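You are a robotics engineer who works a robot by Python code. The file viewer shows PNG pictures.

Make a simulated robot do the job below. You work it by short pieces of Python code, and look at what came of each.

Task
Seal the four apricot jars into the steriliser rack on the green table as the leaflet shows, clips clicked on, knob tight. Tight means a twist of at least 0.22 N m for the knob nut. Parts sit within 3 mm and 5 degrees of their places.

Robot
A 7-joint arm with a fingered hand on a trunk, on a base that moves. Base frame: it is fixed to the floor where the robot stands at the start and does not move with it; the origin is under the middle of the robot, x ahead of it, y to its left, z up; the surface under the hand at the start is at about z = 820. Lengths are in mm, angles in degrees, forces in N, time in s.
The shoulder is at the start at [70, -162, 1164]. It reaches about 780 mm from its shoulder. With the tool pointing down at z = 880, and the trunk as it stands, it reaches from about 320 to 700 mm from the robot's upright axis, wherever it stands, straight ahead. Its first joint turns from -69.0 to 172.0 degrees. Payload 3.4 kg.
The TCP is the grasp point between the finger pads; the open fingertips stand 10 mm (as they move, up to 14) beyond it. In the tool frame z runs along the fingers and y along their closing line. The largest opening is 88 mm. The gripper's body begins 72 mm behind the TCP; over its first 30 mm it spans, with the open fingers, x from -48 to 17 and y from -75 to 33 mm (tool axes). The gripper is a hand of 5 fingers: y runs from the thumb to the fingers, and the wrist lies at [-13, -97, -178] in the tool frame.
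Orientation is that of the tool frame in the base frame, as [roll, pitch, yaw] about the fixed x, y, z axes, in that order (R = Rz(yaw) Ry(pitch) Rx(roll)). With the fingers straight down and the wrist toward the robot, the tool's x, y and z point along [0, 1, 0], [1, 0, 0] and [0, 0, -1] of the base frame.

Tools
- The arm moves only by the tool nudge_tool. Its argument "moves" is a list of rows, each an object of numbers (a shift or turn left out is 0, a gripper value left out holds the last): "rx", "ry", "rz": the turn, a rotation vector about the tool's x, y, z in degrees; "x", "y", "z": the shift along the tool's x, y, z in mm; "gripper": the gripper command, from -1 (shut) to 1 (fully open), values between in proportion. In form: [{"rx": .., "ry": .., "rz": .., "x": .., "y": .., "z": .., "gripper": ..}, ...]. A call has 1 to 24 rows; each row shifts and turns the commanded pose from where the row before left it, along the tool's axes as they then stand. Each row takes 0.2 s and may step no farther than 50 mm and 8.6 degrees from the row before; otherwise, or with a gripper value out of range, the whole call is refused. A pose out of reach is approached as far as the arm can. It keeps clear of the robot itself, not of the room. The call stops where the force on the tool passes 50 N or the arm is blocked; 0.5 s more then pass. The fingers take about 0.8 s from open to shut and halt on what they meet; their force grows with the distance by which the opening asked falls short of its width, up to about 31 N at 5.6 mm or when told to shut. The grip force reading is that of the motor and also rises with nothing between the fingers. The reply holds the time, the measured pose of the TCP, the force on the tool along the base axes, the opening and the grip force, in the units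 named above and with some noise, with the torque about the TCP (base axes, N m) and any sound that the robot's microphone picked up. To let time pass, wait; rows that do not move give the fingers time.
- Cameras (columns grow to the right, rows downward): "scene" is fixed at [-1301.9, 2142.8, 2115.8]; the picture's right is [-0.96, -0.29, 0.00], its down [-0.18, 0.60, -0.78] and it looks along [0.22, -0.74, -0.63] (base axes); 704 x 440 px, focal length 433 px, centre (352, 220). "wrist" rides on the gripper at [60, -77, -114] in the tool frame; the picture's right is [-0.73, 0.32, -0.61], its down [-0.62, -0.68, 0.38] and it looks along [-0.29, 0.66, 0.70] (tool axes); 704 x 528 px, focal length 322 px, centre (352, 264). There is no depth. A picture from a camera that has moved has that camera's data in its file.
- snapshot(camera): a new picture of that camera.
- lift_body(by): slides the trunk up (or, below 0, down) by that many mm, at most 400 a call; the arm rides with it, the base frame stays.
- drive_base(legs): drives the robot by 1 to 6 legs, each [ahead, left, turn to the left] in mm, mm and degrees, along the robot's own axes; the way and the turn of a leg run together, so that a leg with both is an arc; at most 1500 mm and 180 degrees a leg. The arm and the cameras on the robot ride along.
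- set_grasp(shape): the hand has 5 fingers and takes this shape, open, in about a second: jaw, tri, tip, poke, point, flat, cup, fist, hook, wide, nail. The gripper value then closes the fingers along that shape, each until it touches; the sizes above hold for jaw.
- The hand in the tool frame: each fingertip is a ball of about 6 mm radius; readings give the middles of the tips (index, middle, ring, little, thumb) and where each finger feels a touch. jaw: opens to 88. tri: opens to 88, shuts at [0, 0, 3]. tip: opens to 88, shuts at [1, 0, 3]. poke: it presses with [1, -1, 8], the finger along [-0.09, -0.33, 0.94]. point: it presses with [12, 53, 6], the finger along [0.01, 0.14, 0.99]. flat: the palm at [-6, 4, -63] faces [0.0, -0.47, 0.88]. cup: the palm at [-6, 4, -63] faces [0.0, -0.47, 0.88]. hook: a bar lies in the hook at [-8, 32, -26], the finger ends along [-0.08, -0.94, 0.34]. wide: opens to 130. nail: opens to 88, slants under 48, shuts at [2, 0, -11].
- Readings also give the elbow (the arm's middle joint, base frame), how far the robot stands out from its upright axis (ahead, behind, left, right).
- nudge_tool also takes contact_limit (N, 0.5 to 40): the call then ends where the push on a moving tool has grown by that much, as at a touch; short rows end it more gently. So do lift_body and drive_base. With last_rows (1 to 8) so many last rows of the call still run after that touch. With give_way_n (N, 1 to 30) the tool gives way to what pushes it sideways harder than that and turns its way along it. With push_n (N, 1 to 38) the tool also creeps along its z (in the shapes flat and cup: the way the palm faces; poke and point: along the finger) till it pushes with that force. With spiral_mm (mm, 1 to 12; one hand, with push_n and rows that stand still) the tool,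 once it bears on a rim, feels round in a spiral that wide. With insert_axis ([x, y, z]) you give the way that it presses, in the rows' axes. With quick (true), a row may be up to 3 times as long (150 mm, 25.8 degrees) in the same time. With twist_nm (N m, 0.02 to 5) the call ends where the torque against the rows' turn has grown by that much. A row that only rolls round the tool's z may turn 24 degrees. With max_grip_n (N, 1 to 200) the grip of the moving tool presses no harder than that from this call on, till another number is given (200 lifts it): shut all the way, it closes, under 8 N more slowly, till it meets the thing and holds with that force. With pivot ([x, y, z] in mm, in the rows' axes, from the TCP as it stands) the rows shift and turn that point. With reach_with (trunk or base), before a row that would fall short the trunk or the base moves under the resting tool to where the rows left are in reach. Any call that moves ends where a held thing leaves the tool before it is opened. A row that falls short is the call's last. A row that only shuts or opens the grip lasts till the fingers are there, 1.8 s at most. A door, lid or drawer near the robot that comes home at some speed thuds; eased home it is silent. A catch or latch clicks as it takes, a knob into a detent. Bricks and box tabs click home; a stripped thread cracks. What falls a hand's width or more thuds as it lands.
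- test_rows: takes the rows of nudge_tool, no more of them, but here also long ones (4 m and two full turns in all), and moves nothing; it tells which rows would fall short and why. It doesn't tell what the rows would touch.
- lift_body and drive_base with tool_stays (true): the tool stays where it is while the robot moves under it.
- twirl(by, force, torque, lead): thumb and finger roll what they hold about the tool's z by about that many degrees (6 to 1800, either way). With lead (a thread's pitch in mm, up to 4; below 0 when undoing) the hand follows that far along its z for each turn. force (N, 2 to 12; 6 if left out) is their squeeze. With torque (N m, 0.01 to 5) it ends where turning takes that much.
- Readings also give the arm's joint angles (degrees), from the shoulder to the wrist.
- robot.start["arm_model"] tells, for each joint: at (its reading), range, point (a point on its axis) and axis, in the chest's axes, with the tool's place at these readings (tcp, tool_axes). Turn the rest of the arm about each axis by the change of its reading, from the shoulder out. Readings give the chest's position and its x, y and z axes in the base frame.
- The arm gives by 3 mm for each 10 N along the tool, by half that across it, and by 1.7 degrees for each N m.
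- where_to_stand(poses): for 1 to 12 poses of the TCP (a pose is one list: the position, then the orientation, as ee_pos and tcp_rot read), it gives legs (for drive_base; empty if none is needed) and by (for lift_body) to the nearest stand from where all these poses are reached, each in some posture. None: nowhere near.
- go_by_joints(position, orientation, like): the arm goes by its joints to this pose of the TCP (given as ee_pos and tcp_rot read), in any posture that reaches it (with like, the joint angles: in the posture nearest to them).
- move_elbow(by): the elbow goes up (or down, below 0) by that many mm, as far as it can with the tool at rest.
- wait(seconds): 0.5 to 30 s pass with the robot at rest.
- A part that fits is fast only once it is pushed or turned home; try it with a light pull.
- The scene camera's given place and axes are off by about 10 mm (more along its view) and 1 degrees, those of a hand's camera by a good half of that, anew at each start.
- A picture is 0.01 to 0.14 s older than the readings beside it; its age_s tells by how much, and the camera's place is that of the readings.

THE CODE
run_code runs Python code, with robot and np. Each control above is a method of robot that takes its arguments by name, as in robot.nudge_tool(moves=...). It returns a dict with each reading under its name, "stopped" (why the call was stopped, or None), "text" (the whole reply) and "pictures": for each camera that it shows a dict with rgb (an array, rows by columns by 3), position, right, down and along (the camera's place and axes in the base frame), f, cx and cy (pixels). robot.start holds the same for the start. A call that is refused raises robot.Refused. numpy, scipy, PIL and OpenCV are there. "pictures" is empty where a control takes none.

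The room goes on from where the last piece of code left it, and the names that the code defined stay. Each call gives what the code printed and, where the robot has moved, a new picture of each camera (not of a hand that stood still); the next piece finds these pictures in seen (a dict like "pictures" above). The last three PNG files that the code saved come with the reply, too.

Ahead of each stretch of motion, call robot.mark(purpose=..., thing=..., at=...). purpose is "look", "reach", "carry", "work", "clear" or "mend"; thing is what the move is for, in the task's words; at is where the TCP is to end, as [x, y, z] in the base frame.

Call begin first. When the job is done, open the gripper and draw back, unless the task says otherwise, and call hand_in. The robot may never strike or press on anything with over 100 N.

Request:
begin()

```text
The code runs in /workdir/runs/start0.
t: 0.0
ee_pos: [374.7, 129.7, 1152.8]
tcp_rot: [180.0, -0.2, 90.0]
force: [0.4, -0.5, -0.6]
ft_torque: [0.01, -0.01, 0.02]
gripper_width: 87.4
grasp_force: 0.1
shape: jaw
fingertips: [[5.6, 49.0, 1.4], [-9.3, 50.5, 4.0], [-22.6, 50.1, 0.0], [-35.9, 48.0, -15.8], [0.5, -49.8, 1.1]]
joint angles: [141.4, 0.3, -101.5, 107.5, -79.3, 75.0, -75.6]
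elbow: [266.6, -134.8, 1401.8]
trunk travel left (down, up): [-650.0, 290.0]
robot x, y, heading: [-2.0, 0.9, -0.0]
stands out: [438.0, 261.0, 261.0, 261.0]
chest position: [0.7, -0.2, 1164.6]
chest axes: [[1.0, 0.0, -0.0005], [0.0, 1.0, 0.0005], [0.0005, -0.0005, 1.0]]
at 0 s; pictures: scene, wrist
```

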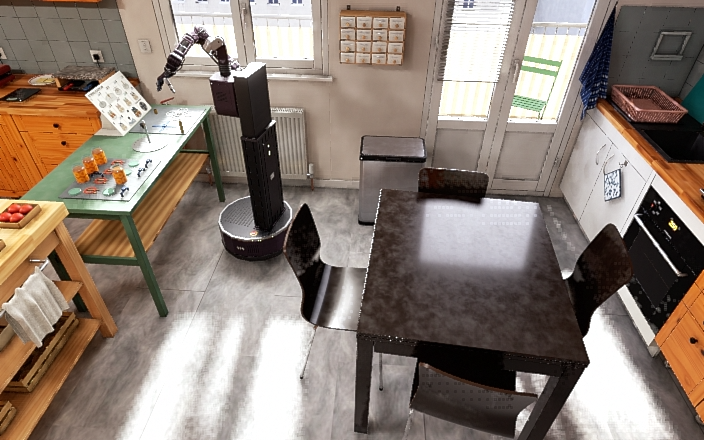

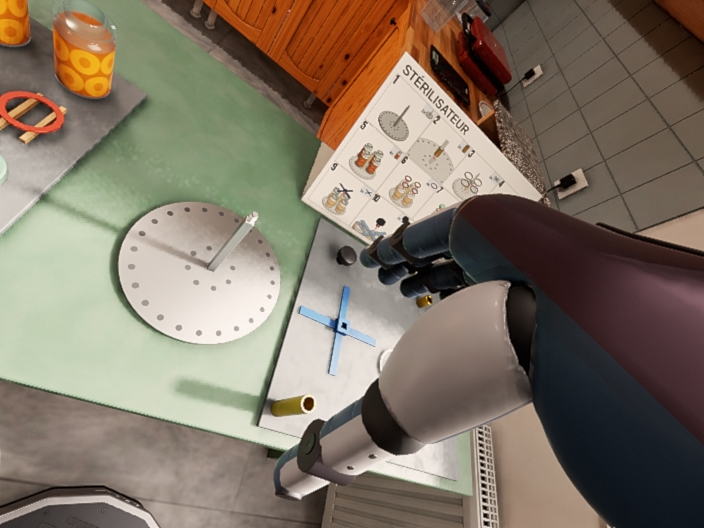

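```python
import numpy as np, cv2, os
from PIL import Image
print(robot.start.keys())
for k,v in robot.start.items():
    if k not in('pictures','text'): print(k, v)
for c,p in robot.start['pictures'].items():
    print(c,{k:v for k,v in p.items() if k!='rgb'})
print(os.getcwd(), os.listdir('.'))
def crop(p,box,s,name):
    im=Image.fromarray(p['rgb'] if isinstance(p,dict) else p).crop(box); im=im.resize((int(im.width*s),int(im.height*s)),Image.LANCZOS); im.save(name)
P0=robot.start['pictures']
crop(P0['scene'],(20,60,230,230),6,'a.png')
crop(P0['wrist'],(290,40,560,260),5,'b.png')
```

```text
dict_keys(['stopped', 'text', 't', 'ee_pos', 'tcp_rot', 'force', 'ft_torque', 'gripper_width', 'grasp_force', 'shape', 'fingertips', 'joint angles', 'elbow', 'trunk travel left (down, up)', 'robot x, y, heading', 'stands out', 'chest position', 'chest axes', 'pictures', 'arm_model'])
stopped None
t 0.0
ee_pos [374.7, 129.7, 1152.8]
tcp_rot [180.0, -0.2, 90.0]
force [0.4, -0.5, -0.6]
ft_torque [0.01, -0.01, 0.02]
gripper_width 87.4
grasp_force 0.1
shape jaw
fingertips [[5.6, 49.0, 1.4], [-9.3, 50.5, 4.0], [-22.6, 50.1, 0.0], [-35.9, 48.0, -15.8], [0.5, -49.8, 1.1]]
joint angles [141.4, 0.3, -101.5, 107.5, -79.3, 75.0, -75.6]
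elbow [266.6, -134.8, 1401.8]
trunk travel left (down, up) [-650.0, 290.0]
robot x, y, heading [-2.0, 0.9, -0.0]
stands out [438.0, 261.0, 261.0, 261.0]
chest position [0.7, -0.2, 1164.6]
chest axes [[1.0, 0.0, -0.0005], [0.0, 1.0, 0.0005], [0.0005, -0.0005, 1.0]]
arm_model {'at': [141.42, 0.26, -101.49, 107.46, -79.29, 75.05, -75.64], 'range': [[-66.0, 170.0], [-23.0, 147.0], [-147.0, 147.0], [2.0, 144.0], [-164.0, 164.0], [-81.0, 81.0], [-172.0, 172.0]], 'point': [[69.5, -94.6, 0.1], [69.5, -161.1, 0.1], [127.2, -161.5, 72.6], [266.5, -134.4, 238.2], [281.8, -48.0, 229.2], [275.5, 118.2, 167.1], [308.6, 118.2, 123.2]], 'axis': [[0.0, -1.0, 0.0005], [0.782, -0.0003, -0.6233], [0.6233, -0.0041, 0.782], [-0.7658, 0.1994, 0.6114], [-0.0358, 0.936, -0.3501], [-0.7732, -0.2479, -0.5837], [0.6024, 0.0002, -0.7982]], 'slides': [False, False, False, False, False, False, False], 'tcp': [372.5, 130.8, -10.7], 'tool_axes': [[0.0, 1.0, 0.0002], [1.0, 0.0, 0.0008], [0.0008, 0.0002, -1.0]]}
scene {'position': array([-1301.9,  2142.8,  2115.8]), 'right': array([-0.9573, -0.2892,  0.    ]), 'down': array([-0.1819,  0.6022, -0.7774]), 'along': array([ 0.2248, -0.7441, -0.629 ]), 'f': 433.1, 'cx': 352.0, 'cy': 220.0, 'age_s': 0.095}
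wrist {'position': array([ 295.3,  189.8, 1267.2]), 'right': array([ 0.322 , -0.7276,  0.6057]), 'down': array([-0.6807, -0.6226, -0.386 ]), 'along': array([ 0.658 , -0.2881, -0.6958]), 'f': 321.6, 'cx': 352.0, 'cy': 264.0, 'age_s': 0.016}
/workdir/runs/start0 ['now.json', '.link', '.new', '.mark', '.shown', 'printed.txt', 'pics']
at 0 s; pictures: a.png, b.png
```

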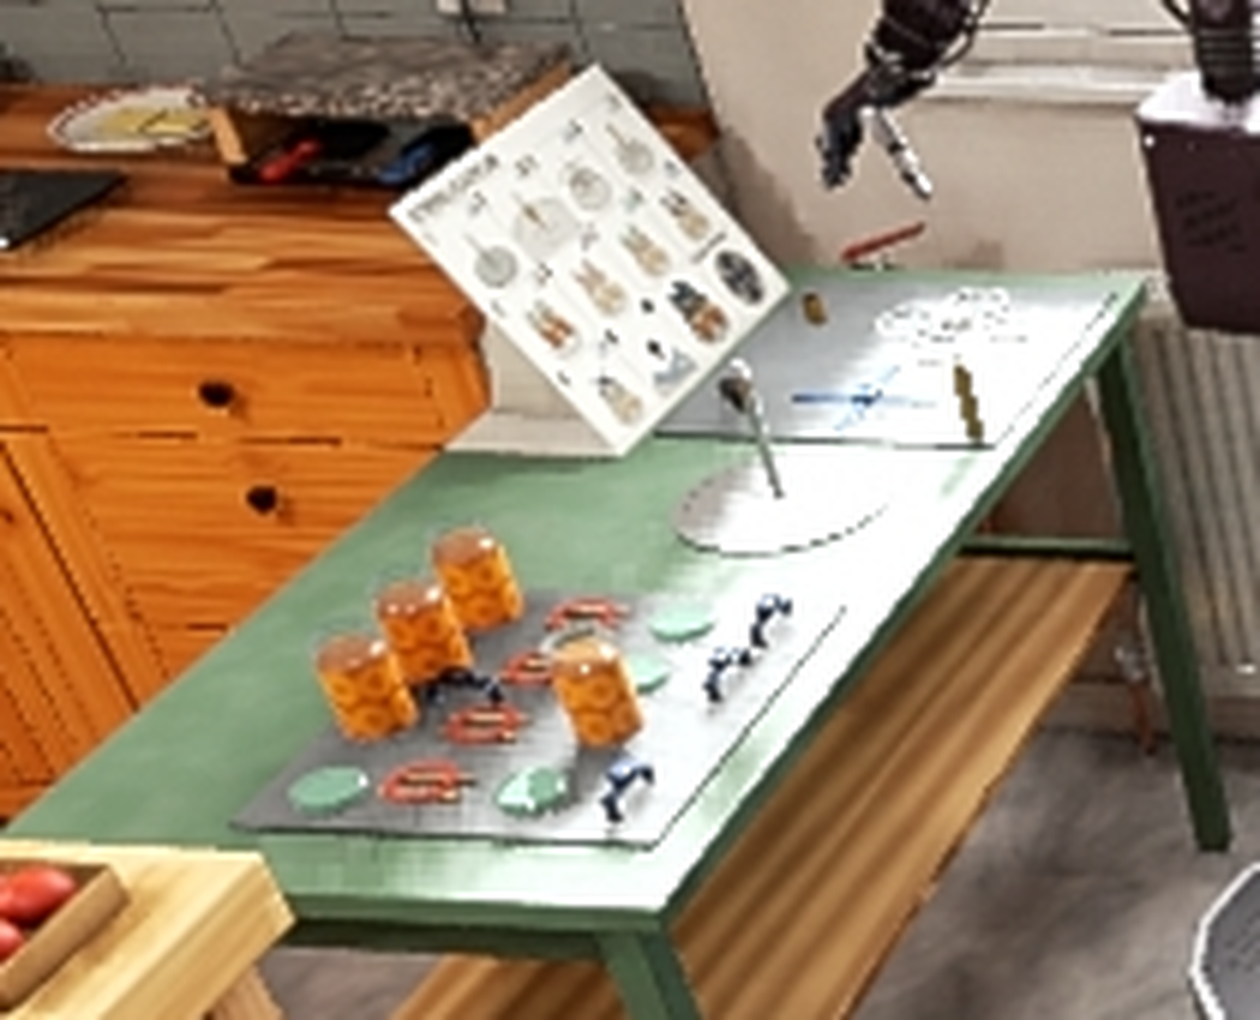

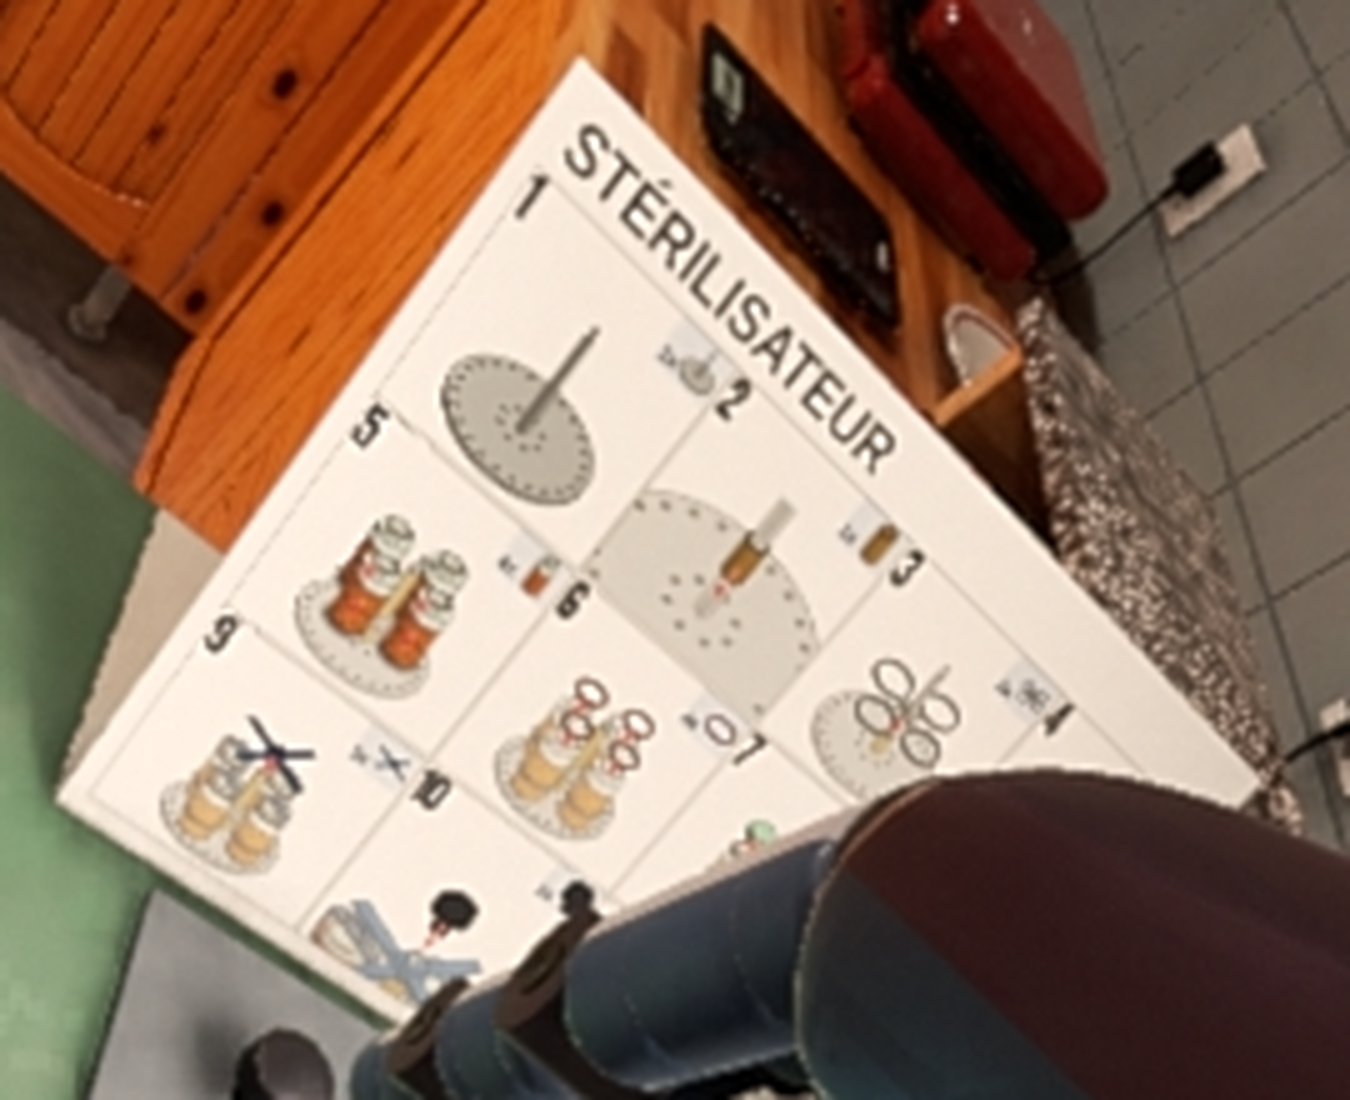

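```python
from scipy.spatial.transform import Rotation as Rot
def Rm(rpy): return Rot.from_euler('xyz',rpy,degrees=True).as_matrix()
def rpy(R): return Rot.from_matrix(R).as_euler('xyz',degrees=True)
def ray(p,u,v):
    d=p['along']+p['right']*(u-p['cx'])/p['f']+p['down']*(v-p['cy'])/p['f']; return d/np.linalg.norm(d)
def bp(p,u,v,z):
    d=ray(p,u,v); return p['position']+d*(z-p['position'][2])/d[2]
def proj(p,X):
    d=np.asarray(X,float)-p['position']; w=d@p['along']
    return np.stack([p['cx']+p['f']*(d@p['right'])/w,p['cy']+p['f']*(d@p['down'])/w],-1)
def tri(obs):
    A=np.zeros((3,3));b=np.zeros(3)
    for p,u,v in obs:
        d=ray(p,u,v);M=np.eye(3)-np.outer(d,d);A+=M;b+=M@p['position']
    X=np.linalg.solve(A,b); return X,[np.round(proj(p,X)-[u,v],1) for p,u,v in obs]
np.set_printoptions(precision=1,suppress=True,linewidth=160)
W=P0['wrist'];S=P0['scene']
for n,(u,v) in dict(rodbase=(211,267),cross=(343,326),knob=(346,256),longsp=(277,409),short=(424,302),leafBL=(302,199),jar=(85,90),ring=(32,113),matc=(146,96),mat2=(258,426),mat2b=(322,218),te=(0,378),te2=(470,495)).items():
    print(n,bp(W,u,v,820))
def sc(u,v): return 20+u/6,60+v/6
for n,(u,v) in dict(rodbase=(778,495),cross=(868,400),longsp=(975,435),short=(818,320),rings=(945,315),leafBL=(620,455),leafBR=(790,288),j1=(490,610),j2=(435,665),j3=(378,720),j4=(605,728),tc1=(665,908),tc2=(1145,275),red=(880,250)).items():
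    print('S',n,bp(S,*sc(u,v),820))
print(tri([(W,211,267),(S,*sc(778,495))]), tri([(W,253,216),(S,*sc(738,365))]), tri([(W,406,52),(S,*sc(390,210))]), tri([(W,302,199),(S,*sc(620,455))]))
def rect(p,x0,x1,y0,y1,z,s,name=None,grid=50):
    # top view: picture up = +x, left = +y
    xs=np.arange(x1,x0,-1/s); ys=np.arange(y1,y0,-1/s)
    X,Y=np.meshgrid(xs,ys,indexing='ij')
    uv=proj(p,np.stack([X,Y,np.full_like(X,z)],-1)).astype(np.float32)
    im=cv2.remap(p['rgb'],uv[...,0]-0.0,uv[...,1]-0.0,cv2.INTER_CUBIC)
    if grid:
        for x in np.arange(np.ceil(x0/grid)*grid,x1,grid):
            r=int((x1-x)*s); cv2.line(im,(0,r),(12,r),(255,255,0),1); cv2.putText(im,str(int(x)),(14,r+4),0,0.4,(255,255,0),1)
            for y in np.arange(np.ceil(y0/grid)*grid,y1,grid):
                cv2.drawMarker(im,(int((y1-y)*s),r),(255,0,255),cv2.MARKER_CROSS,5,1)
        for y in np.arange(np.ceil(y0/grid)*grid,y1,grid):
            c=int((y1-y)*s); cv2.line(im,(c,0),(c,12),(255,255,0),1); cv2.putText(im,str(int(y)),(c-12,24),0,0.4,(255,255,0),1)
    if name: Image.fromarray(im).save(name)
    return im
rect(S,200,900,-500,1100,820,0.9,'a.png',100)
rect(W,200,900,-500,1100,820,0.9,'b.png',100);
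```

```text
rodbase [531.9 201.4 820. ]
cross [589.4 -30.5 820. ]
knob [724.2  23.7 820. ]
longsp [417.4  13.3 820. ]
short [ 774.9 -197.4  820. ]
leafBL [763.6 158.9 820. ]
jar [638.2 484.7 820. ]
ring [558.4 481.3 820. ]
matc [704.6 444.9 820. ]
mat2 [387.9  26.8 820. ]
mat2b [760.6 105.6 820. ]
te [314.5 275.8 820. ]
te2 [ 466.4 -407.2  820. ]
S rodbase [561.8 246.9 820. ]
S cross [602.1  40.2 820. ]
S longsp [444.9  76.4 820. ]
S short [ 777.4 -113.2  820. ]
S rings [ 646.5 -166.4  820. ]
S leafBL [773.8 222.  820. ]
S leafBR [ 861.9 -176.7  820. ]
S j1 [681.8 516.4 820. ]
S j2 [660.8 611.1 820. ]
S j3 [642.7 700.7 820. ]
S j4 [439.4 652.7 820. ]
S tc1 [213.3 857.5 820. ]
S tc2 [ 484.9 -327.9  820. ]
S red [ 826.1 -298.5  820. ]
(array([567.6, 212.9, 794.5]), [array([  2.8, -14.1]), array([3.9, 0.9])]) (array([580.6, 207.2, 934.1]), [array([  3.9, -11.3]), array([2.6, 1.2])]) (array([ 987.2,  191.4, 1056.6]), [array([-3.7,  3.1]), array([-0.6, -1.3])]) (array([831.5, 158.1, 770.9]), [array([ 2.3, -4.9]), array([1.7, 1.1])])
at 0 s; pictures: a.png, b.png
```

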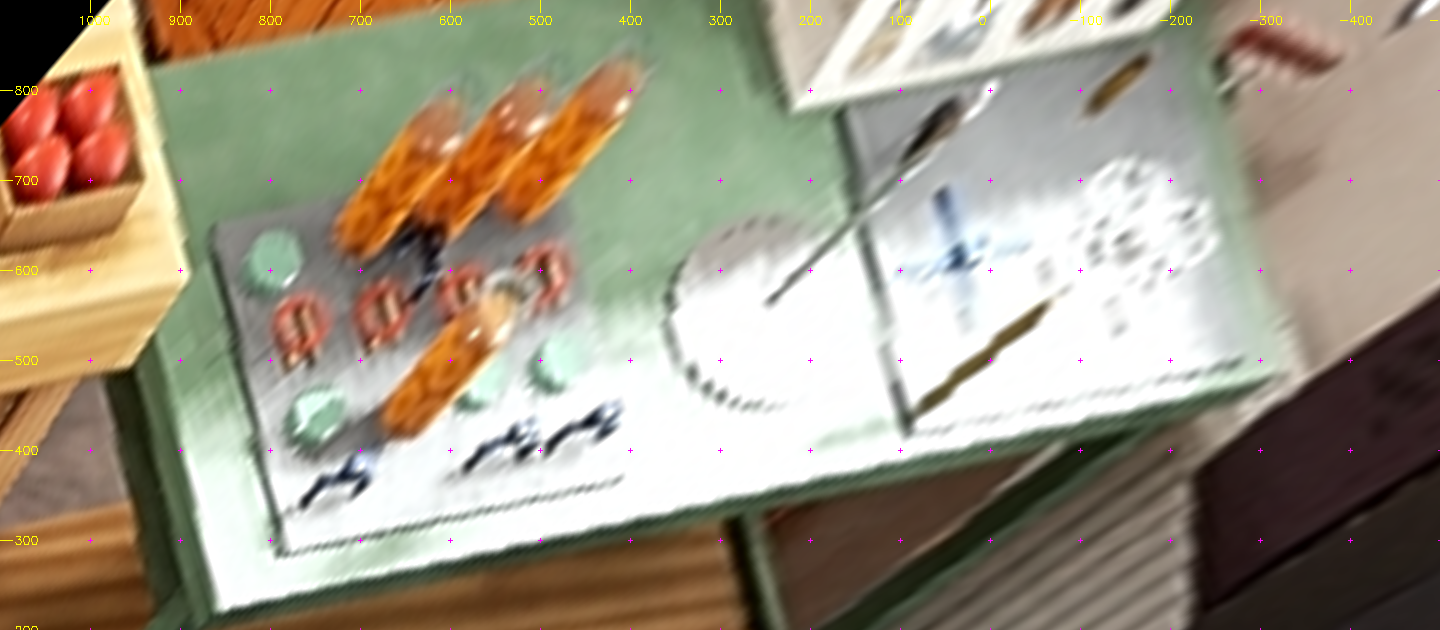

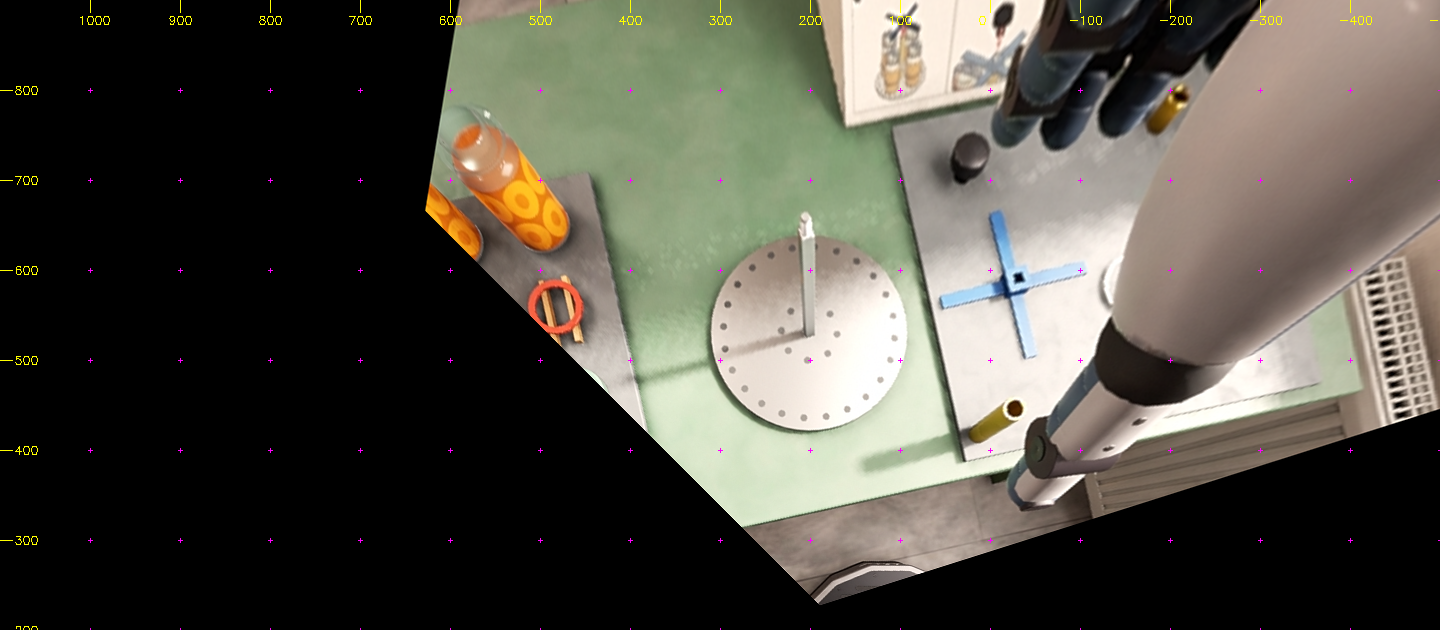

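```python
th=np.radians(12.5); Uv=np.array([np.cos(th),np.sin(th),0]); Vv=np.array([-np.sin(th),np.cos(th),0]); Zv=np.array([0,0,1.])
def T(u,v,z=0): return u*Uv+v*Vv+z*Zv
def toT(X): X=np.asarray(X); return np.stack([X@Uv,X@Vv,X[...,2]],-1)
BL=bp(W,302,199,824); d=ray(W,406,52); TL=W['position']+d*((BL-W['position'])@Vv)/(d@Vv)
print(BL,TL,toT(BL),toT(TL))
d=ray(W,543,198); n=np.cross(TL-BL,Vv); TR=W['position']+d*((BL-W['position'])@n)/(d@n); print(TR,toT(TR))
d=ray(W,253,216); rb=bp(W,211,267,824); t=((rb-W['position'])[:2]@d[:2])/(d[:2]@d[:2]); print('rodtop',W['position']+t*d, rb)
# camera in tool
R0=Rm(robot.start['tcp_rot']); p0=np.array(robot.start['ee_pos'])
CAMp=R0.T@(W['position']-p0); CAMR=R0.T@np.stack([W['right'],W['down'],W['along']],1)
np.set_printoptions(precision=3); print(CAMp,CAMR); np.set_printoptions(precision=1)
AM=robot.start['arm_model']
def fk(q):
    R=np.eye(3);t=np.zeros(3);pts=[];axs=[]
    for i in range(7):
        a=np.array(AM['axis'][i]);a=a/np.linalg.norm(a);c=np.array(AM['point'][i])
        pts.append(R@c+t);axs.append(R@a)
        Ri=Rot.from_rotvec(a*np.radians(q[i]-AM['at'][i])).as_matrix()
        t=t+R@(c-Ri@c);R=R@Ri
    return R@np.array(AM['tcp'])+t,R@np.array(AM['tool_axes']).T,np.array(pts),np.array(axs)
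print(fk([0,0,0,0,0,0,0])[2])
import inspect
print([m for m in dir(robot) if not m.startswith('_')])
print(robot.where_to_stand(poses=[[775,-197,850,180,0,90],[532,201,980,180,0,90],[417,13,880,180,0,90]])['text'])
```

```text
[759.4 159.2 824. ] [ 897.7  189.9 1090.9] [775.9  -8.9 824. ] [ 917.5   -8.9 1090.9]
[ 987.8 -225.  1087.3] [ 915.6 -433.5 1087.3]
rodtop [529.8 200.  974.4] [529.8 201.3 824. ]
[  60.499  -79.4   -114.19 ] [[-0.725 -0.624 -0.291]
 [ 0.322 -0.681  0.658]
 [-0.608  0.384  0.695]]
[[  69.5  -94.6    0.1]
 [  69.5 -161.1    0.2]
 [  69.6 -161.2  -92.5]
 [  98.2 -161.2 -308.7]
 [  69.8 -161.3 -392.2]
 [  69.8 -161.3 -569.7]
 [  69.8 -161.4 -624.7]]
['Refused', 'start']
legs: [[150.0, -75.0, 0.0], [0.0, 0.0, 15.0]]
by: 0.0
at 0 s; pictures: scene, wrist
```

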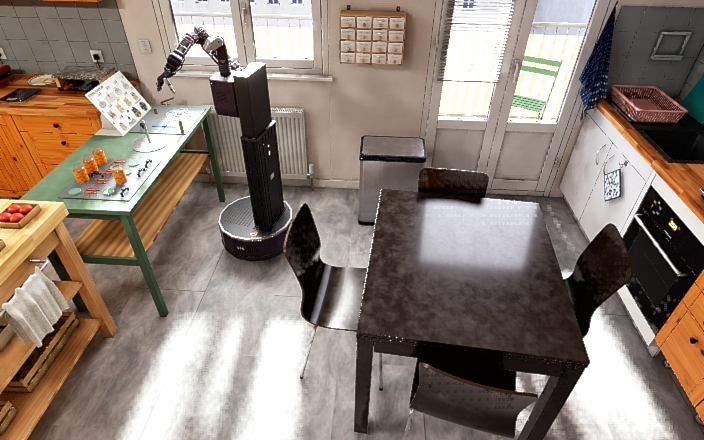

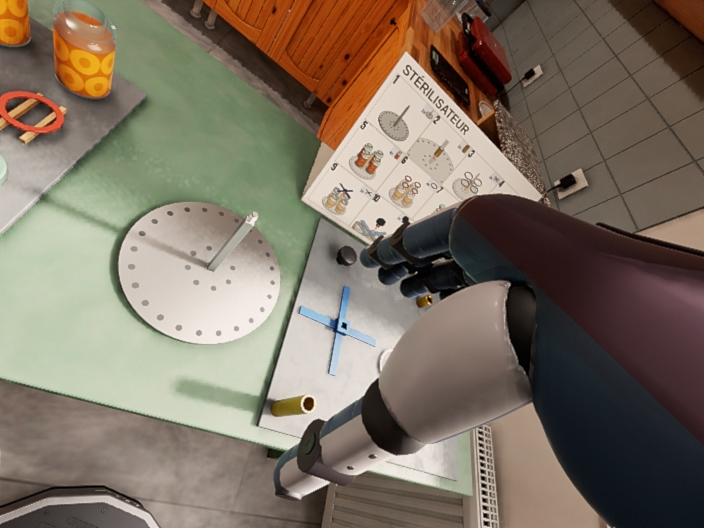

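```python
from scipy.optimize import least_squares
LIM=np.array(AM['range'])
def Rz(a): return Rot.from_euler('z',a,degrees=True).as_matrix()
RD=np.array([[0,1,0],[1,0,0],[0,0,-1.]]).T
def ori(yaw=0,tilt=0,pitch=0):
    # yaw: direction (deg, base) of tool y; tilt: about tool y, hand leans to tool -x; pitch: hand leans back toward the thumb side
    return Rz(yaw)@RD@Rot.from_euler('x',-pitch,degrees=True).as_matrix()@Rot.from_euler('y',tilt,degrees=True).as_matrix()
print(ori(0,25),ori(0,0,20))
def ik(p,R,stand,q0=None,cz=1164.6,w=0.02):
    x,y,h=stand; Rb=Rz(h); pc=Rb.T@(np.array(p)-[x,y,cz]); Rc=Rb.T@R
    q=np.radians(np.array(q0 if q0 is not None else AM['at'],float)); lo,hi=np.radians(LIM.T); mid=(lo+hi)/2; half=(hi-lo)/2
    for it in range(80):
        pp,RR,pts,axs=fk(np.degrees(q))
        e=np.r_[(pc-pp)/300,Rot.from_matrix(Rc@RR.T).as_rotvec()]
        J=np.vstack([np.cross(axs,pp-pts).T/300,axs.T])
        Ji=J.T@np.linalg.inv(J@J.T+1e-3*np.eye(6))
        s=(q-mid)/half; g=-s**7*0.6
        dq=Ji@e+(np.eye(7)-Ji@J)@g
        m=np.abs(dq).max()
        q=np.clip(q+dq*min(1,0.3/m),lo,hi)
        if m<2e-3: break
    pp,RR,pts,axs=fk(np.degrees(q))
    err=np.linalg.norm(pc-pp)+5*np.degrees(np.linalg.norm(Rot.from_matrix(Rc@RR.T).as_rotvec()))
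    qd=np.degrees(q); marg=np.minimum(qd-LIM[:,0],LIM[:,1]-qd).min()
    return qd,err,marg,Rb@pts[3]+[x,y,cz]
for n,(u,v) in dict(wall1=(330,190),wall2=(228,178),legR=(222,201),legL=(163,316),chair=(303,378),chair2=(345,300),bin=(362,224),cart=(112,336)).items():
    print(n,toT(bp(S,u,v,0)))
print('basefront',toT(bp(S,250,259,20)))
for st in [(0,0,0),(*T(85,0)[:2],12.5),(*T(85,-40)[:2],25),(*T(85,0)[:2],35)]:
    print('stand',st)
    for n,p,R in [('short',T(714,-360,850),ori(12,25)),('rackhi',T(562,81,1020),ori(35,25)),('racklo',T(562,81,850),ori(35,25)),('rings',T(553,-368,835),ori(12,20)),('long',T(410,-77,890),ori(35,25)),('rackhi2',T(562,81,1060),ori(35,25))]:
        q,e,m,el=ik(p,R,st); print('  ',n,q,round(e,1),round(m),el)
```

```text
[[ 0.   1.   0. ]
 [ 0.9  0.   0.4]
 [ 0.4  0.  -0.9]] [[ 0.   0.9  0.3]
 [ 1.   0.   0. ]
 [ 0.   0.3 -0.9]]
wall1 [-394.  -623.4    0. ]
wall2 [ 524.7 -738.8    0. ]
legR [ 472.5 -400.6    0. ]
legL [468.4 780.9   0. ]
chair [-450.2 1127.     0. ]
chair2 [-627.   571.7    0. ]
bin [-691.  -190.6    0. ]
cart [704.9 944.8   0. ]
basefront [ 59.3 272.2  20. ]
stand (0, 0, 0)
   short [  71.    13.1  -62.2    6.5  -72.6   54.  -172. ] 308.9 0 [ 363.7 -206.5 1077.7]
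   rackhi [  92.6    4.8  -91.8   73.4  -91.2   45.7 -136.2] 0.1 28 [ 379.4 -158.3 1177.9]
   racklo [  75.3    1.  -100.3   62.8  -98.7   30.5 -142.1] 0.3 24 [ 367.4 -138.7 1081.5]
   rings [  96.1   33.2 -147.    58.6 -154.8  -24.   -61.6] 94.7 0 [ 337.5 -317.1 1169.5]
   long [  73.5   44.2  -95.   118.6 -121.6   39.1 -123.2] 0.1 25 [ 300.2 -355.9 1093.9]
   rackhi2 [  96.5    4.5  -89.6   72.4  -87.5   49.3 -137.2] 0.1 27 [ 377.6 -156.8 1200.2]
stand (np.float64(82.98516060519434), np.float64(18.397367184738744), 12.5)
   short [  60.1   39.4  -41.5   27.7  -87.1   55.9 -172. ] 179.8 0 [ 447.7 -251.5 1058.6]
   rackhi [  96.6   29.5  -96.   110.7 -111.9   48.8 -102.3] 0.0 32 [ 487.8 -187.3 1194.4]
   racklo [  65.6   27.7  -90.   101.8 -136.7   44.8 -107.7] 0.2 27 [ 466.4 -182.7 1046.7]
   rings [  17.3   74.6  -34.9   90.8  -89.2   34.3 -172. ] 6.4 0 [ 299.4 -399.2 1078.5]
   long [  28.6   65.1  -54.8  144.  -137.    53.4 -119.5] 1.0 0 [ 329.1 -368.9 1039.8]
   rackhi2 [ 102.8   29.3  -95.7  109.9 -104.3   49.6 -104.4] 0.0 31 [ 483.2 -187.5 1224.9]
stand (np.float64(91.64274516271846), np.float64(-20.654473100058592), 25)
   short [  35.1   59.4  -28.8   57.5  -88.3   49.4 -172. ] 71.3 0 [ 438.9 -322.1 1041. ]
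   rackhi [  97.1   39.2  -96.6  116.7 -117.7   53.2  -92.7] 0.1 27 [ 527.6 -186.4 1193.5]
   racklo [  59.7   36.7  -83.   107.7 -143.7   50.6 -100.6] 0.2 20 [ 499.9 -186.7 1034.7]
   rings [  50.7   94.9  -89.8  101.6  -85.9   10.1 -160.2] 1.7 12 [ 355.5 -417.6 1163.6]
   long [  -2.7   63.1  -25.3  144.  -145.1   61.  -115.6] 82.4 0 [ 354.  -374.1 1013.4]
   rackhi2 [ 104.3   39.   -97.3  115.8 -109.9   53.6  -94.6] 0.0 27 [ 522.8 -187.3 1225.1]
stand (np.float64(82.98516060519434), np.float64(18.397367184738744), 35)
   short [  14.8   63.2    3.2   47.9  -86.9   57.3 -172. ] 146.7 0 [ 442.4 -264.2 1039.1]
   rackhi [  94.3   61.8  -92.8  127.2 -117.1   55.8  -96.8] 0.1 17 [ 520.6 -187.6 1176.6]
   racklo [  40.3   54.4  -61.5  117.8 -143.6   51.9 -107.1] 0.2 20 [ 482.6 -187.2 1020.9]
   rings [ 124.7  124.8 -132.6   93.3  -87.    42.4 -172. ] 70.4 0 [ 286.4 -360.  1058.4]
   long [  90.5  105.9 -131.9  144.  -156.6   34.3 -100.7] 104.1 0 [ 353.4 -358.6 1145.3]
   rackhi2 [ 103.8   61.3  -95.3  126.3 -109.    57.3  -98.6] 0.1 18 [ 518.2 -187.5 1203.8]
at 0 s; pictures: none, as the robot has not moved
```

```python
QA=np.array([90,30,-95,90,-90,50,-100.]); QB=np.array([90,30,-95,90,90,-50,80.])
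for st in [(*T(85,-40)[:2],15),(*T(85,-80)[:2],15)]:
    print('stand',np.array(st))
    for n,p in [('short',T(714,-360,850)),('rackhi',T(562,81,1030)),('racklo',T(562,81,850)),('rings',T(553,-368,835)),('long',T(410,-77,890)),('knob',T(712,-133,845))]:
        s=n.ljust(8)
        for yaw in (-60,-40,-20,0,20,40):
            for q0 in (QA,QB):
                q,e,m,el=ik(p,ori(yaw,22),st,q0); s+=f" {yaw if q0 is QA else ''}:{('%d'%m) if e<2 else 'X'}"
            s+=' |'
        print(s)
```

```text
stand [ 91.6 -20.7  15. ]
short    -60:17 :12 | -40:24 :24 | -20:36 :39 | 0:18 :44 | 20:X :27 | 40:X :X |
rackhi   -60:1 :1 | -40:8 :7 | -20:13 :10 | 0:17 :13 | 20:23 :20 | 40:31 :28 |
racklo   -60:X :X | -40:4 :X | -20:8 :0 | 0:14 :6 | 20:13 :19 | 40:28 :31 |
rings    -60:3 :0 | -40:4 :18 | -20:16 :31 | 0:38 :39 | 20:X :51 | 40:X :25 |
long     -60:5 :X | -40:X :X | -20:X :X | 0:X :X | 20:X :X | 40:X :X |
knob     -60:7 :2 | -40:14 :8 | -20:20 :19 | 0:27 :32 | 20:37 :41 | 40:X :32 |
stand [100.3 -59.7  15. ]
short    -60:14 :9 | -40:22 :20 | -20:29 :35 | 0:35 :44 | 20:X :32 | 40:X :X |
rackhi   -60:X :X | -40:4 :4 | -20:12 :10 | 0:17 :13 | 20:23 :20 | 40:31 :28 |
racklo   -60:X :X | -40:2 :X | -20:7 :0 | 0:14 :7 | 20:15 :18 | 40:28 :31 |
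rings    -60:0 :X | -40:3 :10 | -20:11 :26 | 0:29 :34 | 20:6 :44 | 40:X :32 |
long     -60:2 :X | -40:3 :X | -20:X :X | 0:X :X | 20:X :X | 40:0 :0 |
knob     -60:7 :2 | -40:13 :7 | -20:22 :16 | 0:25 :30 | 20:46 :39 | 40:X :34 |
at 0 s; pictures: none, as the robot has not moved
```

```python
HM=np.zeros((528,704),np.uint8)
cv2.fillPoly(HM,[np.array([(358,255),(400,225),(470,192),(704,225),(704,528),(600,528),(535,405),(400,455),(285,503),(272,465),(310,420),(378,380),(400,320),(400,295)])],1)
free=1-HM; free[0,:]=0;free[-1,:]=0;free[:,0]=0;free[:,-1]=0
DT=cv2.distanceTransform(free,cv2.DIST_L2,5)
def camat(p,R):
    C=R@CAMR; return dict(position=np.array(p)+R@CAMp,right=C[:,0],down=C[:,1],along=C[:,2],f=321.6,cx=352.,cy=264.)
def leaf(a,b): return BL+(TL-BL)*b+(TR-TL)*a
LP=np.array([leaf(a,b) for a in np.linspace(0,1,7) for b in np.linspace(0,0.9,5)])
nl=np.cross(TL-BL,Vv); nl/=np.linalg.norm(nl); nl*=-np.sign(nl@Uv)
rng=np.random.default_rng(0); best=[]
for i in range(40000):
    p=T(rng.uniform(520,760),rng.uniform(-420,-100),rng.uniform(940,1150)); a=(rng.uniform(-45,15),rng.uniform(-10,25),rng.uniform(0,30))
    if (p-BL)@nl<110: continue
    c=camat(p,ori(*a)); uv=proj(c,LP)
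    if uv.min()<0 or uv[:,0].max()>703 or uv[:,1].max()>527: continue
    if DT[uv[:,1].astype(int),uv[:,0].astype(int)].min()<4: continue
    q=proj(c,[leaf(.5,0),leaf(1,0),leaf(1,.6),leaf(.5,.6)]).astype(np.float32)
    best.append((cv2.contourArea(q),toT(p),np.array(a)))
best.sort(key=lambda x:-x[0])
for b in best[:10]: print(b)
```

```text
(20083.726972114528, array([ 546. , -419.3, 1039.4]), array([ 7.3, 24.8, 16.5]))
(19823.070777185727, array([ 562.5, -401.4, 1084.7]), array([ 6.3, 21.8, 19.5]))
(19498.97850751481, array([ 596.5, -385.6, 1115.2]), array([ 2.4, 24.7, 10.2]))
(19453.2790296264, array([ 541.6, -408.3, 1065.3]), array([ 8.3, 18.5, 20.4]))
(19174.384887229186, array([ 587. , -406.5, 1133.8]), array([ 8.1, 21.3, 18.9]))
(18988.406533351634, array([ 524.7, -399.1, 1062.4]), array([ 8.5, 18.1, 29.8]))
(18732.369658793672, array([ 543.6, -391.4, 1082.2]), array([11.8, 13.8, 19.8]))
(18716.59473480133, array([ 586. , -411.6, 1144.5]), array([ 7.5, 20.3, 17.6]))
(18463.184630067204, array([ 553.9, -369.4, 1097.9]), array([-2. , 24. ,  5.1]))
(18440.927492419025, array([ 555.8, -392. , 1094.8]), array([ 6.6, 21.2, 15.3]))
at 0 s; pictures: none, as the robot has not moved
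```

```python
from scipy.spatial.transform import Slerp
LOG=[]; ST={'r':robot.start}
def keep(r,tag=''):
    ST['r']=r
    if r.get('pictures') and 'wrist' in r['pictures']:
        LOG.append(dict(tag=tag,pic=r['pictures']['wrist'],p=np.array(r['ee_pos']),R=Rm(r['tcp_rot']),tips=np.array(r['fingertips']),w=r['gripper_width'],scene=r['pictures'].get('scene')))
    return r
keep(robot.start,'start')
def cur(): r=ST['r']; return np.array(r['ee_pos']),Rm(r['tcp_rot'])
def brief(r):
    print('t',r['t'],'stop',r['stopped'],'| pos',np.array(r['ee_pos']),'T',toT(r['ee_pos']),'rot',r['tcp_rot'],'F',r['force'],'M',r['ft_torque'],'w',r['gripper_width'],'gf',r['grasp_force'],'q',r['joint angles'],'log',len(LOG)-1)
    for k in r:
        if k not in robot.start: print('   ',k,':',r[k])
def rows_for(wps,start=None,step=40,astep=7.0,grip=None,ease=True):
    # wps: list of (p,R[,g]); piecewise path, rows in tool axes
    p,R=start if start is not None else cur()
    rows=[]
    for i,w in enumerate(wps):
        p1=np.array(w[0],float); R1=w[1] if w[1] is not None else R
        st=w[3] if len(w)>3 else step
        rv=Rot.from_matrix(R.T@R1).as_rotvec(degrees=True)
        n=max(1,int(np.ceil(max(np.linalg.norm(p1-p)/st,np.linalg.norm(rv)/astep))))
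        ts=list(np.arange(1,n+1)/n)
        if ease and i==len(wps)-1 and np.linalg.norm(p1-p)/n>15: ts=ts[:-1]+[1-0.33/n,1]
        pa,Ra=p,R
        for t in ts:
            pb=p+(p1-p)*t; Rb=R@Rot.from_rotvec(rv*t,degrees=True).as_matrix()
            d=Ra.T@(pb-pa); r=Rot.from_matrix(Ra.T@Rb).as_rotvec(degrees=True)
            row=dict(x=float(d[0]),y=float(d[1]),z=float(d[2]),rx=float(r[0]),ry=float(r[1]),rz=float(r[2]))
            if len(w)>2 and w[2] is not None: row['gripper']=float(w[2])
            rows.append(row); pa,Ra=pb,Rb
        p,R=p1,R1
    return rows
def go(wps,tag='',step=40,astep=7.0,check=True,hold=0,**kw):
    rows=rows_for(wps,step=step,astep=astep)+[{'x':0.0}]*hold
    assert len(rows)<=24,len(rows)
    if check:
        t=robot.test_rows(moves=rows)
        if 'short' in t['text'] and 'no row' not in t['text'].lower() and 'none' not in t['text'].lower(): print('TEST:',t['text']); raise RuntimeError('rows fall short')
    r=keep(robot.nudge_tool(moves=rows,**kw),tag); brief(r)
    p,R=cur(); w=wps[-1]
    print('   err',p-np.array(w[0]),'' if w[1] is None else Rot.from_matrix(R@w[1].T).as_rotvec(degrees=True))
    return r
def drive_to(x,y,h,**kw):
    x0,y0,h0=ST['r']['robot x, y, heading']; dh=h-h0; a=np.radians(dh)
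    d=Rz(-h0-dh/2)@np.array([x-x0,y-y0,0]); s=np.sinc(a/2/np.pi)
    r=keep(robot.drive_base(legs=[[float(d[0]/s),float(d[1]/s),float(dh)]],**kw),'drive'); brief(r); print('   base',r['robot x, y, heading']); return r
robot.mark(purpose='reach',thing='short spacer sleeve',at=[float(v) for v in T(560,-400,1075)])
r=drive_to(*T(55,-60)[:2],15)
print(robot.test_rows(moves=rows_for([(T(560,-400,1075),ori(3,22,15))]))['text'])
```

```text
t 1.7 stop None | pos [ 397.1  171.5 1151.7] T [ 424.8   81.5 1151.7] rot [-179.9, -0.1, 104.9] F [0.5, 1.1, 0.3] M [-0.03, -0.03, 0.01] w 87.4 gf 0.0 q [141.4, 0.3, -101.5, 107.4, -79.3, 75.0, -75.6] log 0
   base [69.0, -48.4, 14.7]
every row is in reach
fingertips at the last pose, as now bent (base frame): [[679.0, -260.0, 1090.0], [682.0, -272.0, 1084.0], [684.0, -286.0, 1081.0], [680.0, -304.0, 1091.0], [584.0, -269.0, 1063.0]]
at 2 s; pictures: scene, wrist
```

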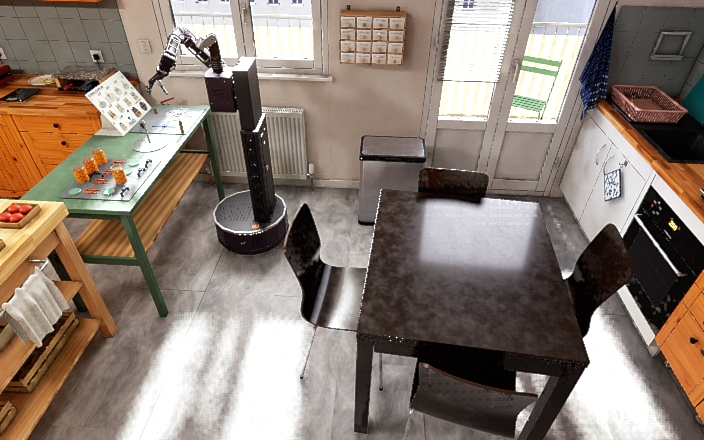

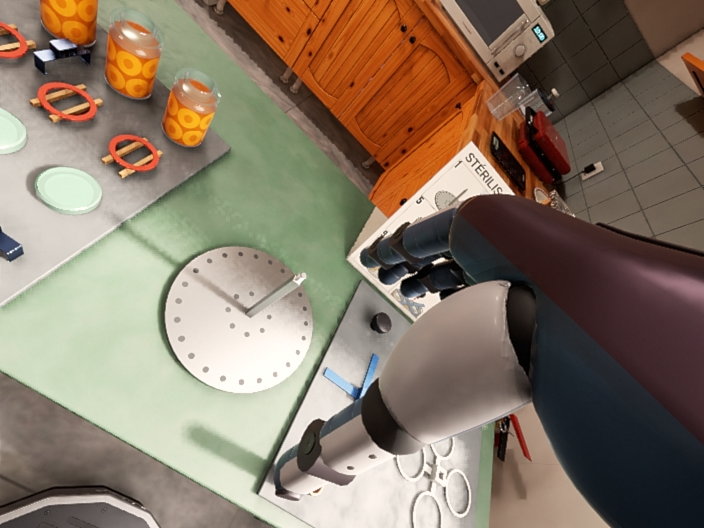

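```python
def go(wps,tag='',step=40,astep=7.0,check=True,hold=0,**kw):
    rows=rows_for(wps,step=step,astep=astep)+[{'x':0.0}]*hold
    assert len(rows)<=24,len(rows)
    if check:
        t=robot.test_rows(moves=rows)
        if 'every row is in reach' not in t['text']: print('TEST:',t['text']); raise RuntimeError('rows fall short')
    r=keep(robot.nudge_tool(moves=rows,**kw),tag); brief(r)
    p,R=cur(); w=wps[-1]
    print('   err',p-np.array(w[0]),'' if w[1] is None else Rot.from_matrix(R@w[1].T).as_rotvec(degrees=True))
    return r
def snap(tag='snap'):
    r=robot.snapshot(camera='wrist'); 
    r0=ST['r']
    LOG.append(dict(tag=tag,pic=r['pictures']['wrist'],p=np.array(r.get('ee_pos',r0['ee_pos'])),R=Rm(r.get('tcp_rot',r0['tcp_rot'])),tips=np.array(r.get('fingertips',r0['fingertips'])),w=r.get('gripper_width',r0['gripper_width']),scene=None))
    return r
r=snap('afterdrive'); print(r.keys())
go([(T(480,-130,1110),ori(9,10,7))],'mid',step=45)
Image.fromarray(LOG[-1]['pic']['rgb']).save('a.png')
go([(T(560,-400,1075),ori(3,22,15))],'leaf',step=45)
def leafrect(p,s=3.2,name='b.png'):
    a=np.linspace(-0.05,1.05,int(424*1.1*s)); b=np.linspace(1.05,-0.05,int(302*1.1*s)); A,B=np.meshgrid(a,b)
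    uv=proj(p,BL+(TL-BL)*B[...,None]+(TR-TL)*A[...,None]).astype(np.float32)
    im=cv2.remap(p['rgb'],uv[...,0],uv[...,1],cv2.INTER_LANCZOS4); Image.fromarray(im).save(name); return im
leafrect(LOG[-1]['pic']);
```

```text
dict_keys(['stopped', 'text', 'taken', 'pictures'])
t 3.9 stop None | pos [ 497.4  -19.6 1112.5] T [ 481.4 -126.8 1112.5] rot [173.0, -10.0, 100.3] F [0.7, -0.9, 0.3] M [-0.02, 0.01, -0.04] w 87.7 gf 0.0 q [142.5, 42.8, -121.7, 138.7, -107.4, 64.7, -72.0] log 1
    joints allow a turn about the tool's z of : [110.0, -60.0]
   err [0.6 3.4 2.5] [0.1 0.1 0.1]
t 5.9 stop None | pos [ 631.1 -271.1 1073.9] T [ 557.5 -401.3 1073.9] rot [163.6, -21.2, 99.1] F [0.4, -0.3, 0.0] M [-0.03, -0.02, -0.02] w 87.7 gf 0.1 q [131.5, 92.9, -122.0, 113.1, -102.0, 44.7, -137.7] log 1
    joints allow a turn about the tool's z of : [90.0, -10.0]
   err [-2.2 -1.8 -1.1] [ 0.  -0.3  0. ]
at 6 s; pictures: scene, wrist, a.png, b.png
```

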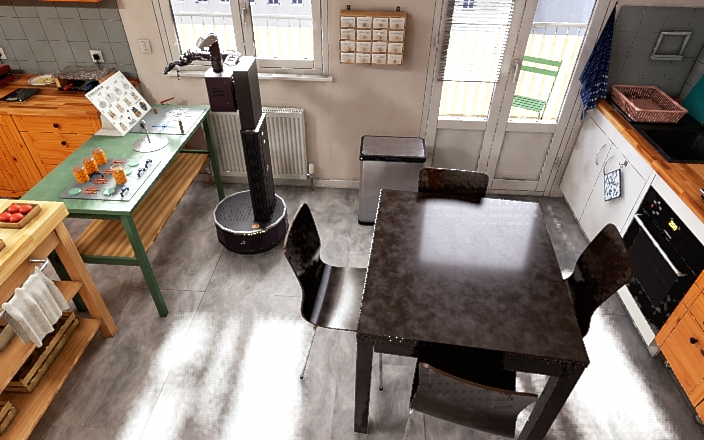

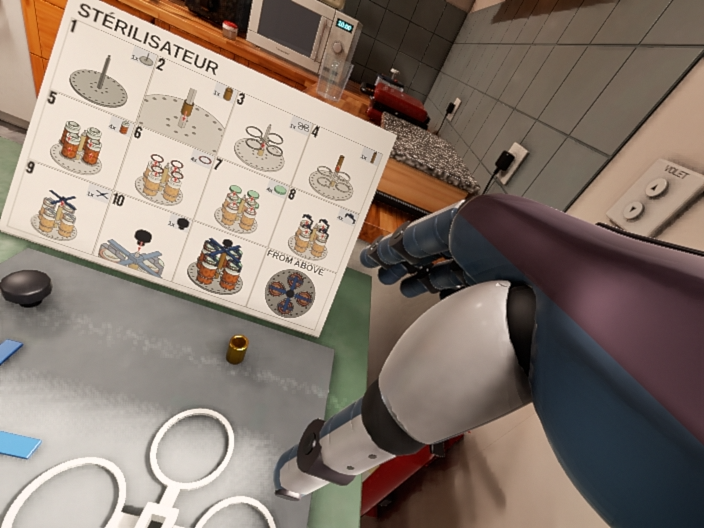

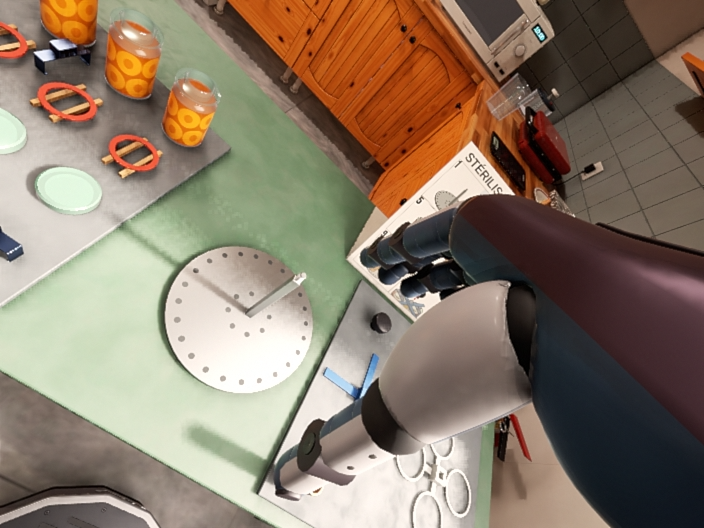

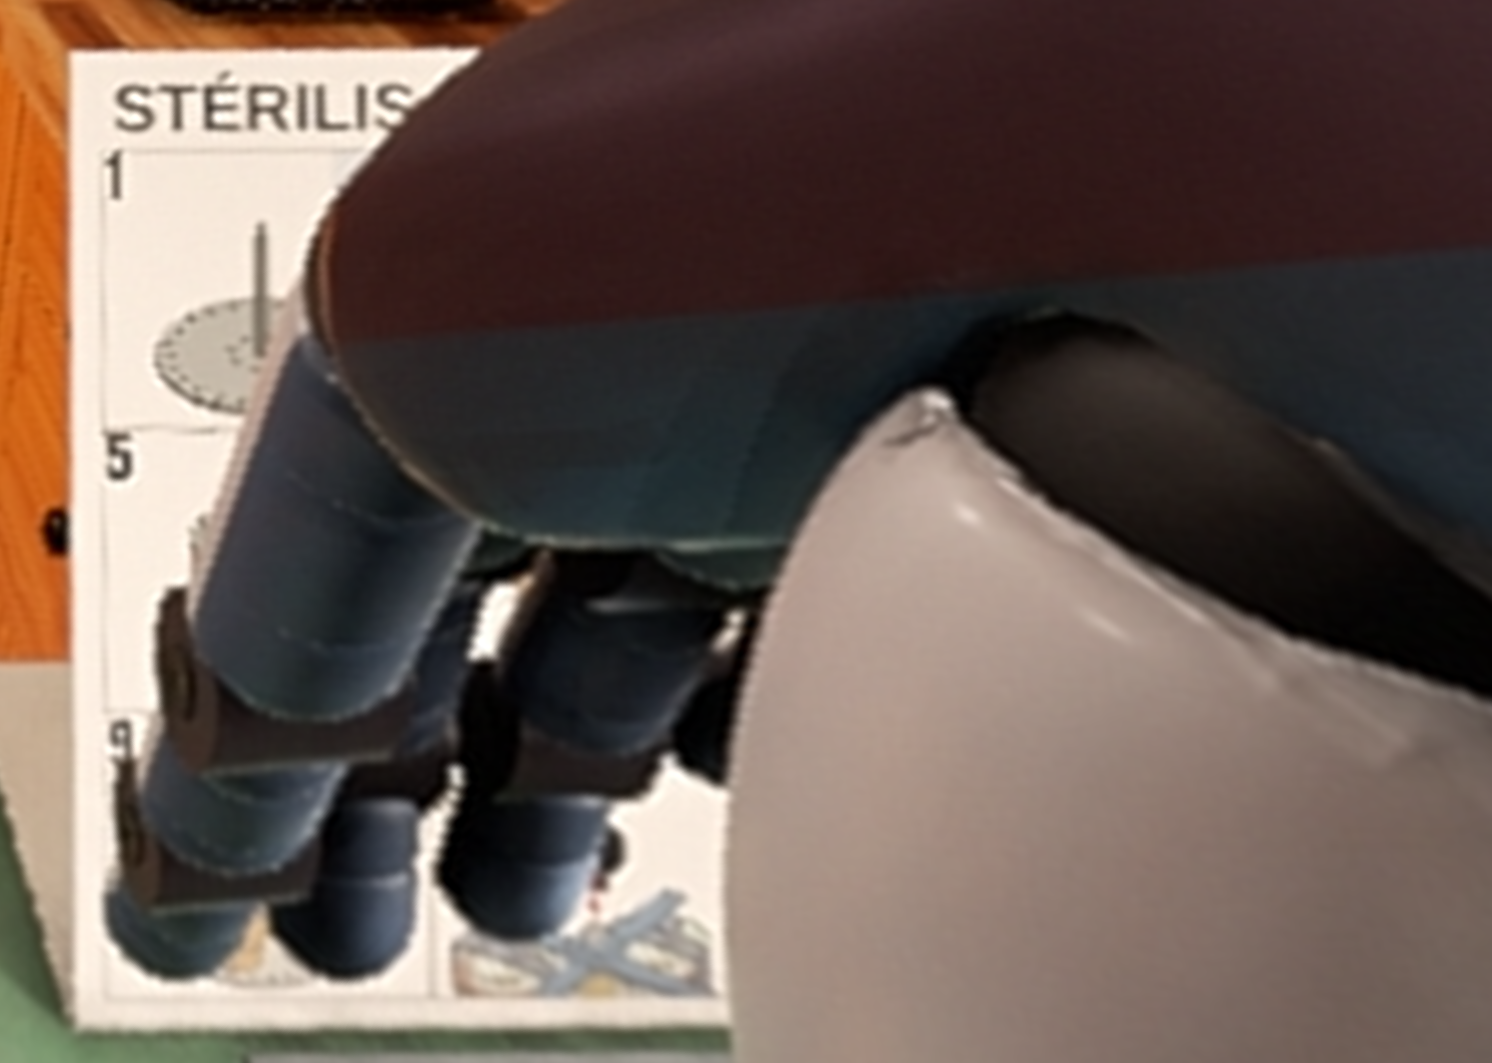

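```python
def snap(tag='snap',n=4):
    ps=[robot.snapshot(camera='wrist')['pictures']['wrist'] for i in range(n)]
    pic=dict(ps[-1]); pic['rgb']=np.mean([p['rgb'].astype(float) for p in ps[min(1,n-1):]],0).round().astype(np.uint8)
    C=np.mean([np.stack([p['right'],p['down'],p['along']],1) for p in ps],0); U_,_,V_=np.linalg.svd(C); C=U_@V_
    pos=np.mean([p['position'] for p in ps],0)
    pic.update(position=pos,right=C[:,0],down=C[:,1],along=C[:,2])
    r0=ST['r']
    LOG.append(dict(tag=tag,pic=pic,p=np.array(r0['ee_pos']),R=Rm(r0['tcp_rot']),tips=np.array(r0['fingertips']),w=r0['gripper_width'],allpos=np.array([p['position'] for p in ps])))
    return pic
pic=snap('leaf',8); print(LOG[-1]['allpos'])
for L in LOG: print(L['tag'],L['R'].T@(L['pic']['position']-L['p']), Rot.from_matrix(CAMR.T@L['R'].T@np.stack([L['pic'][k] for k in('right','down','along')],1)).as_rotvec(degrees=True))
leafrect(pic);
crop(pic,(170,190,360,340),7,'a.png')
```

```text
[[ 523.  -264.7 1176.3]
 [ 523.  -264.7 1176.3]
 [ 523.  -264.7 1176.3]
 [ 523.  -264.7 1176.3]
 [ 523.  -264.7 1176.3]
 [ 523.  -264.7 1176.3]
 [ 523.  -264.7 1176.3]
 [ 523.  -264.7 1176.3]]
start [  60.5  -79.4 -114.2] [-0.  0.  0.]
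afterdrive [  62.2  -76.2 -115.2] [-0.1 -0.  -0. ]
leaf [  58.9  -76.9 -113.3] [ 0.1 -0.1  0.1]
at 6 s; pictures: b.png, a.png
```

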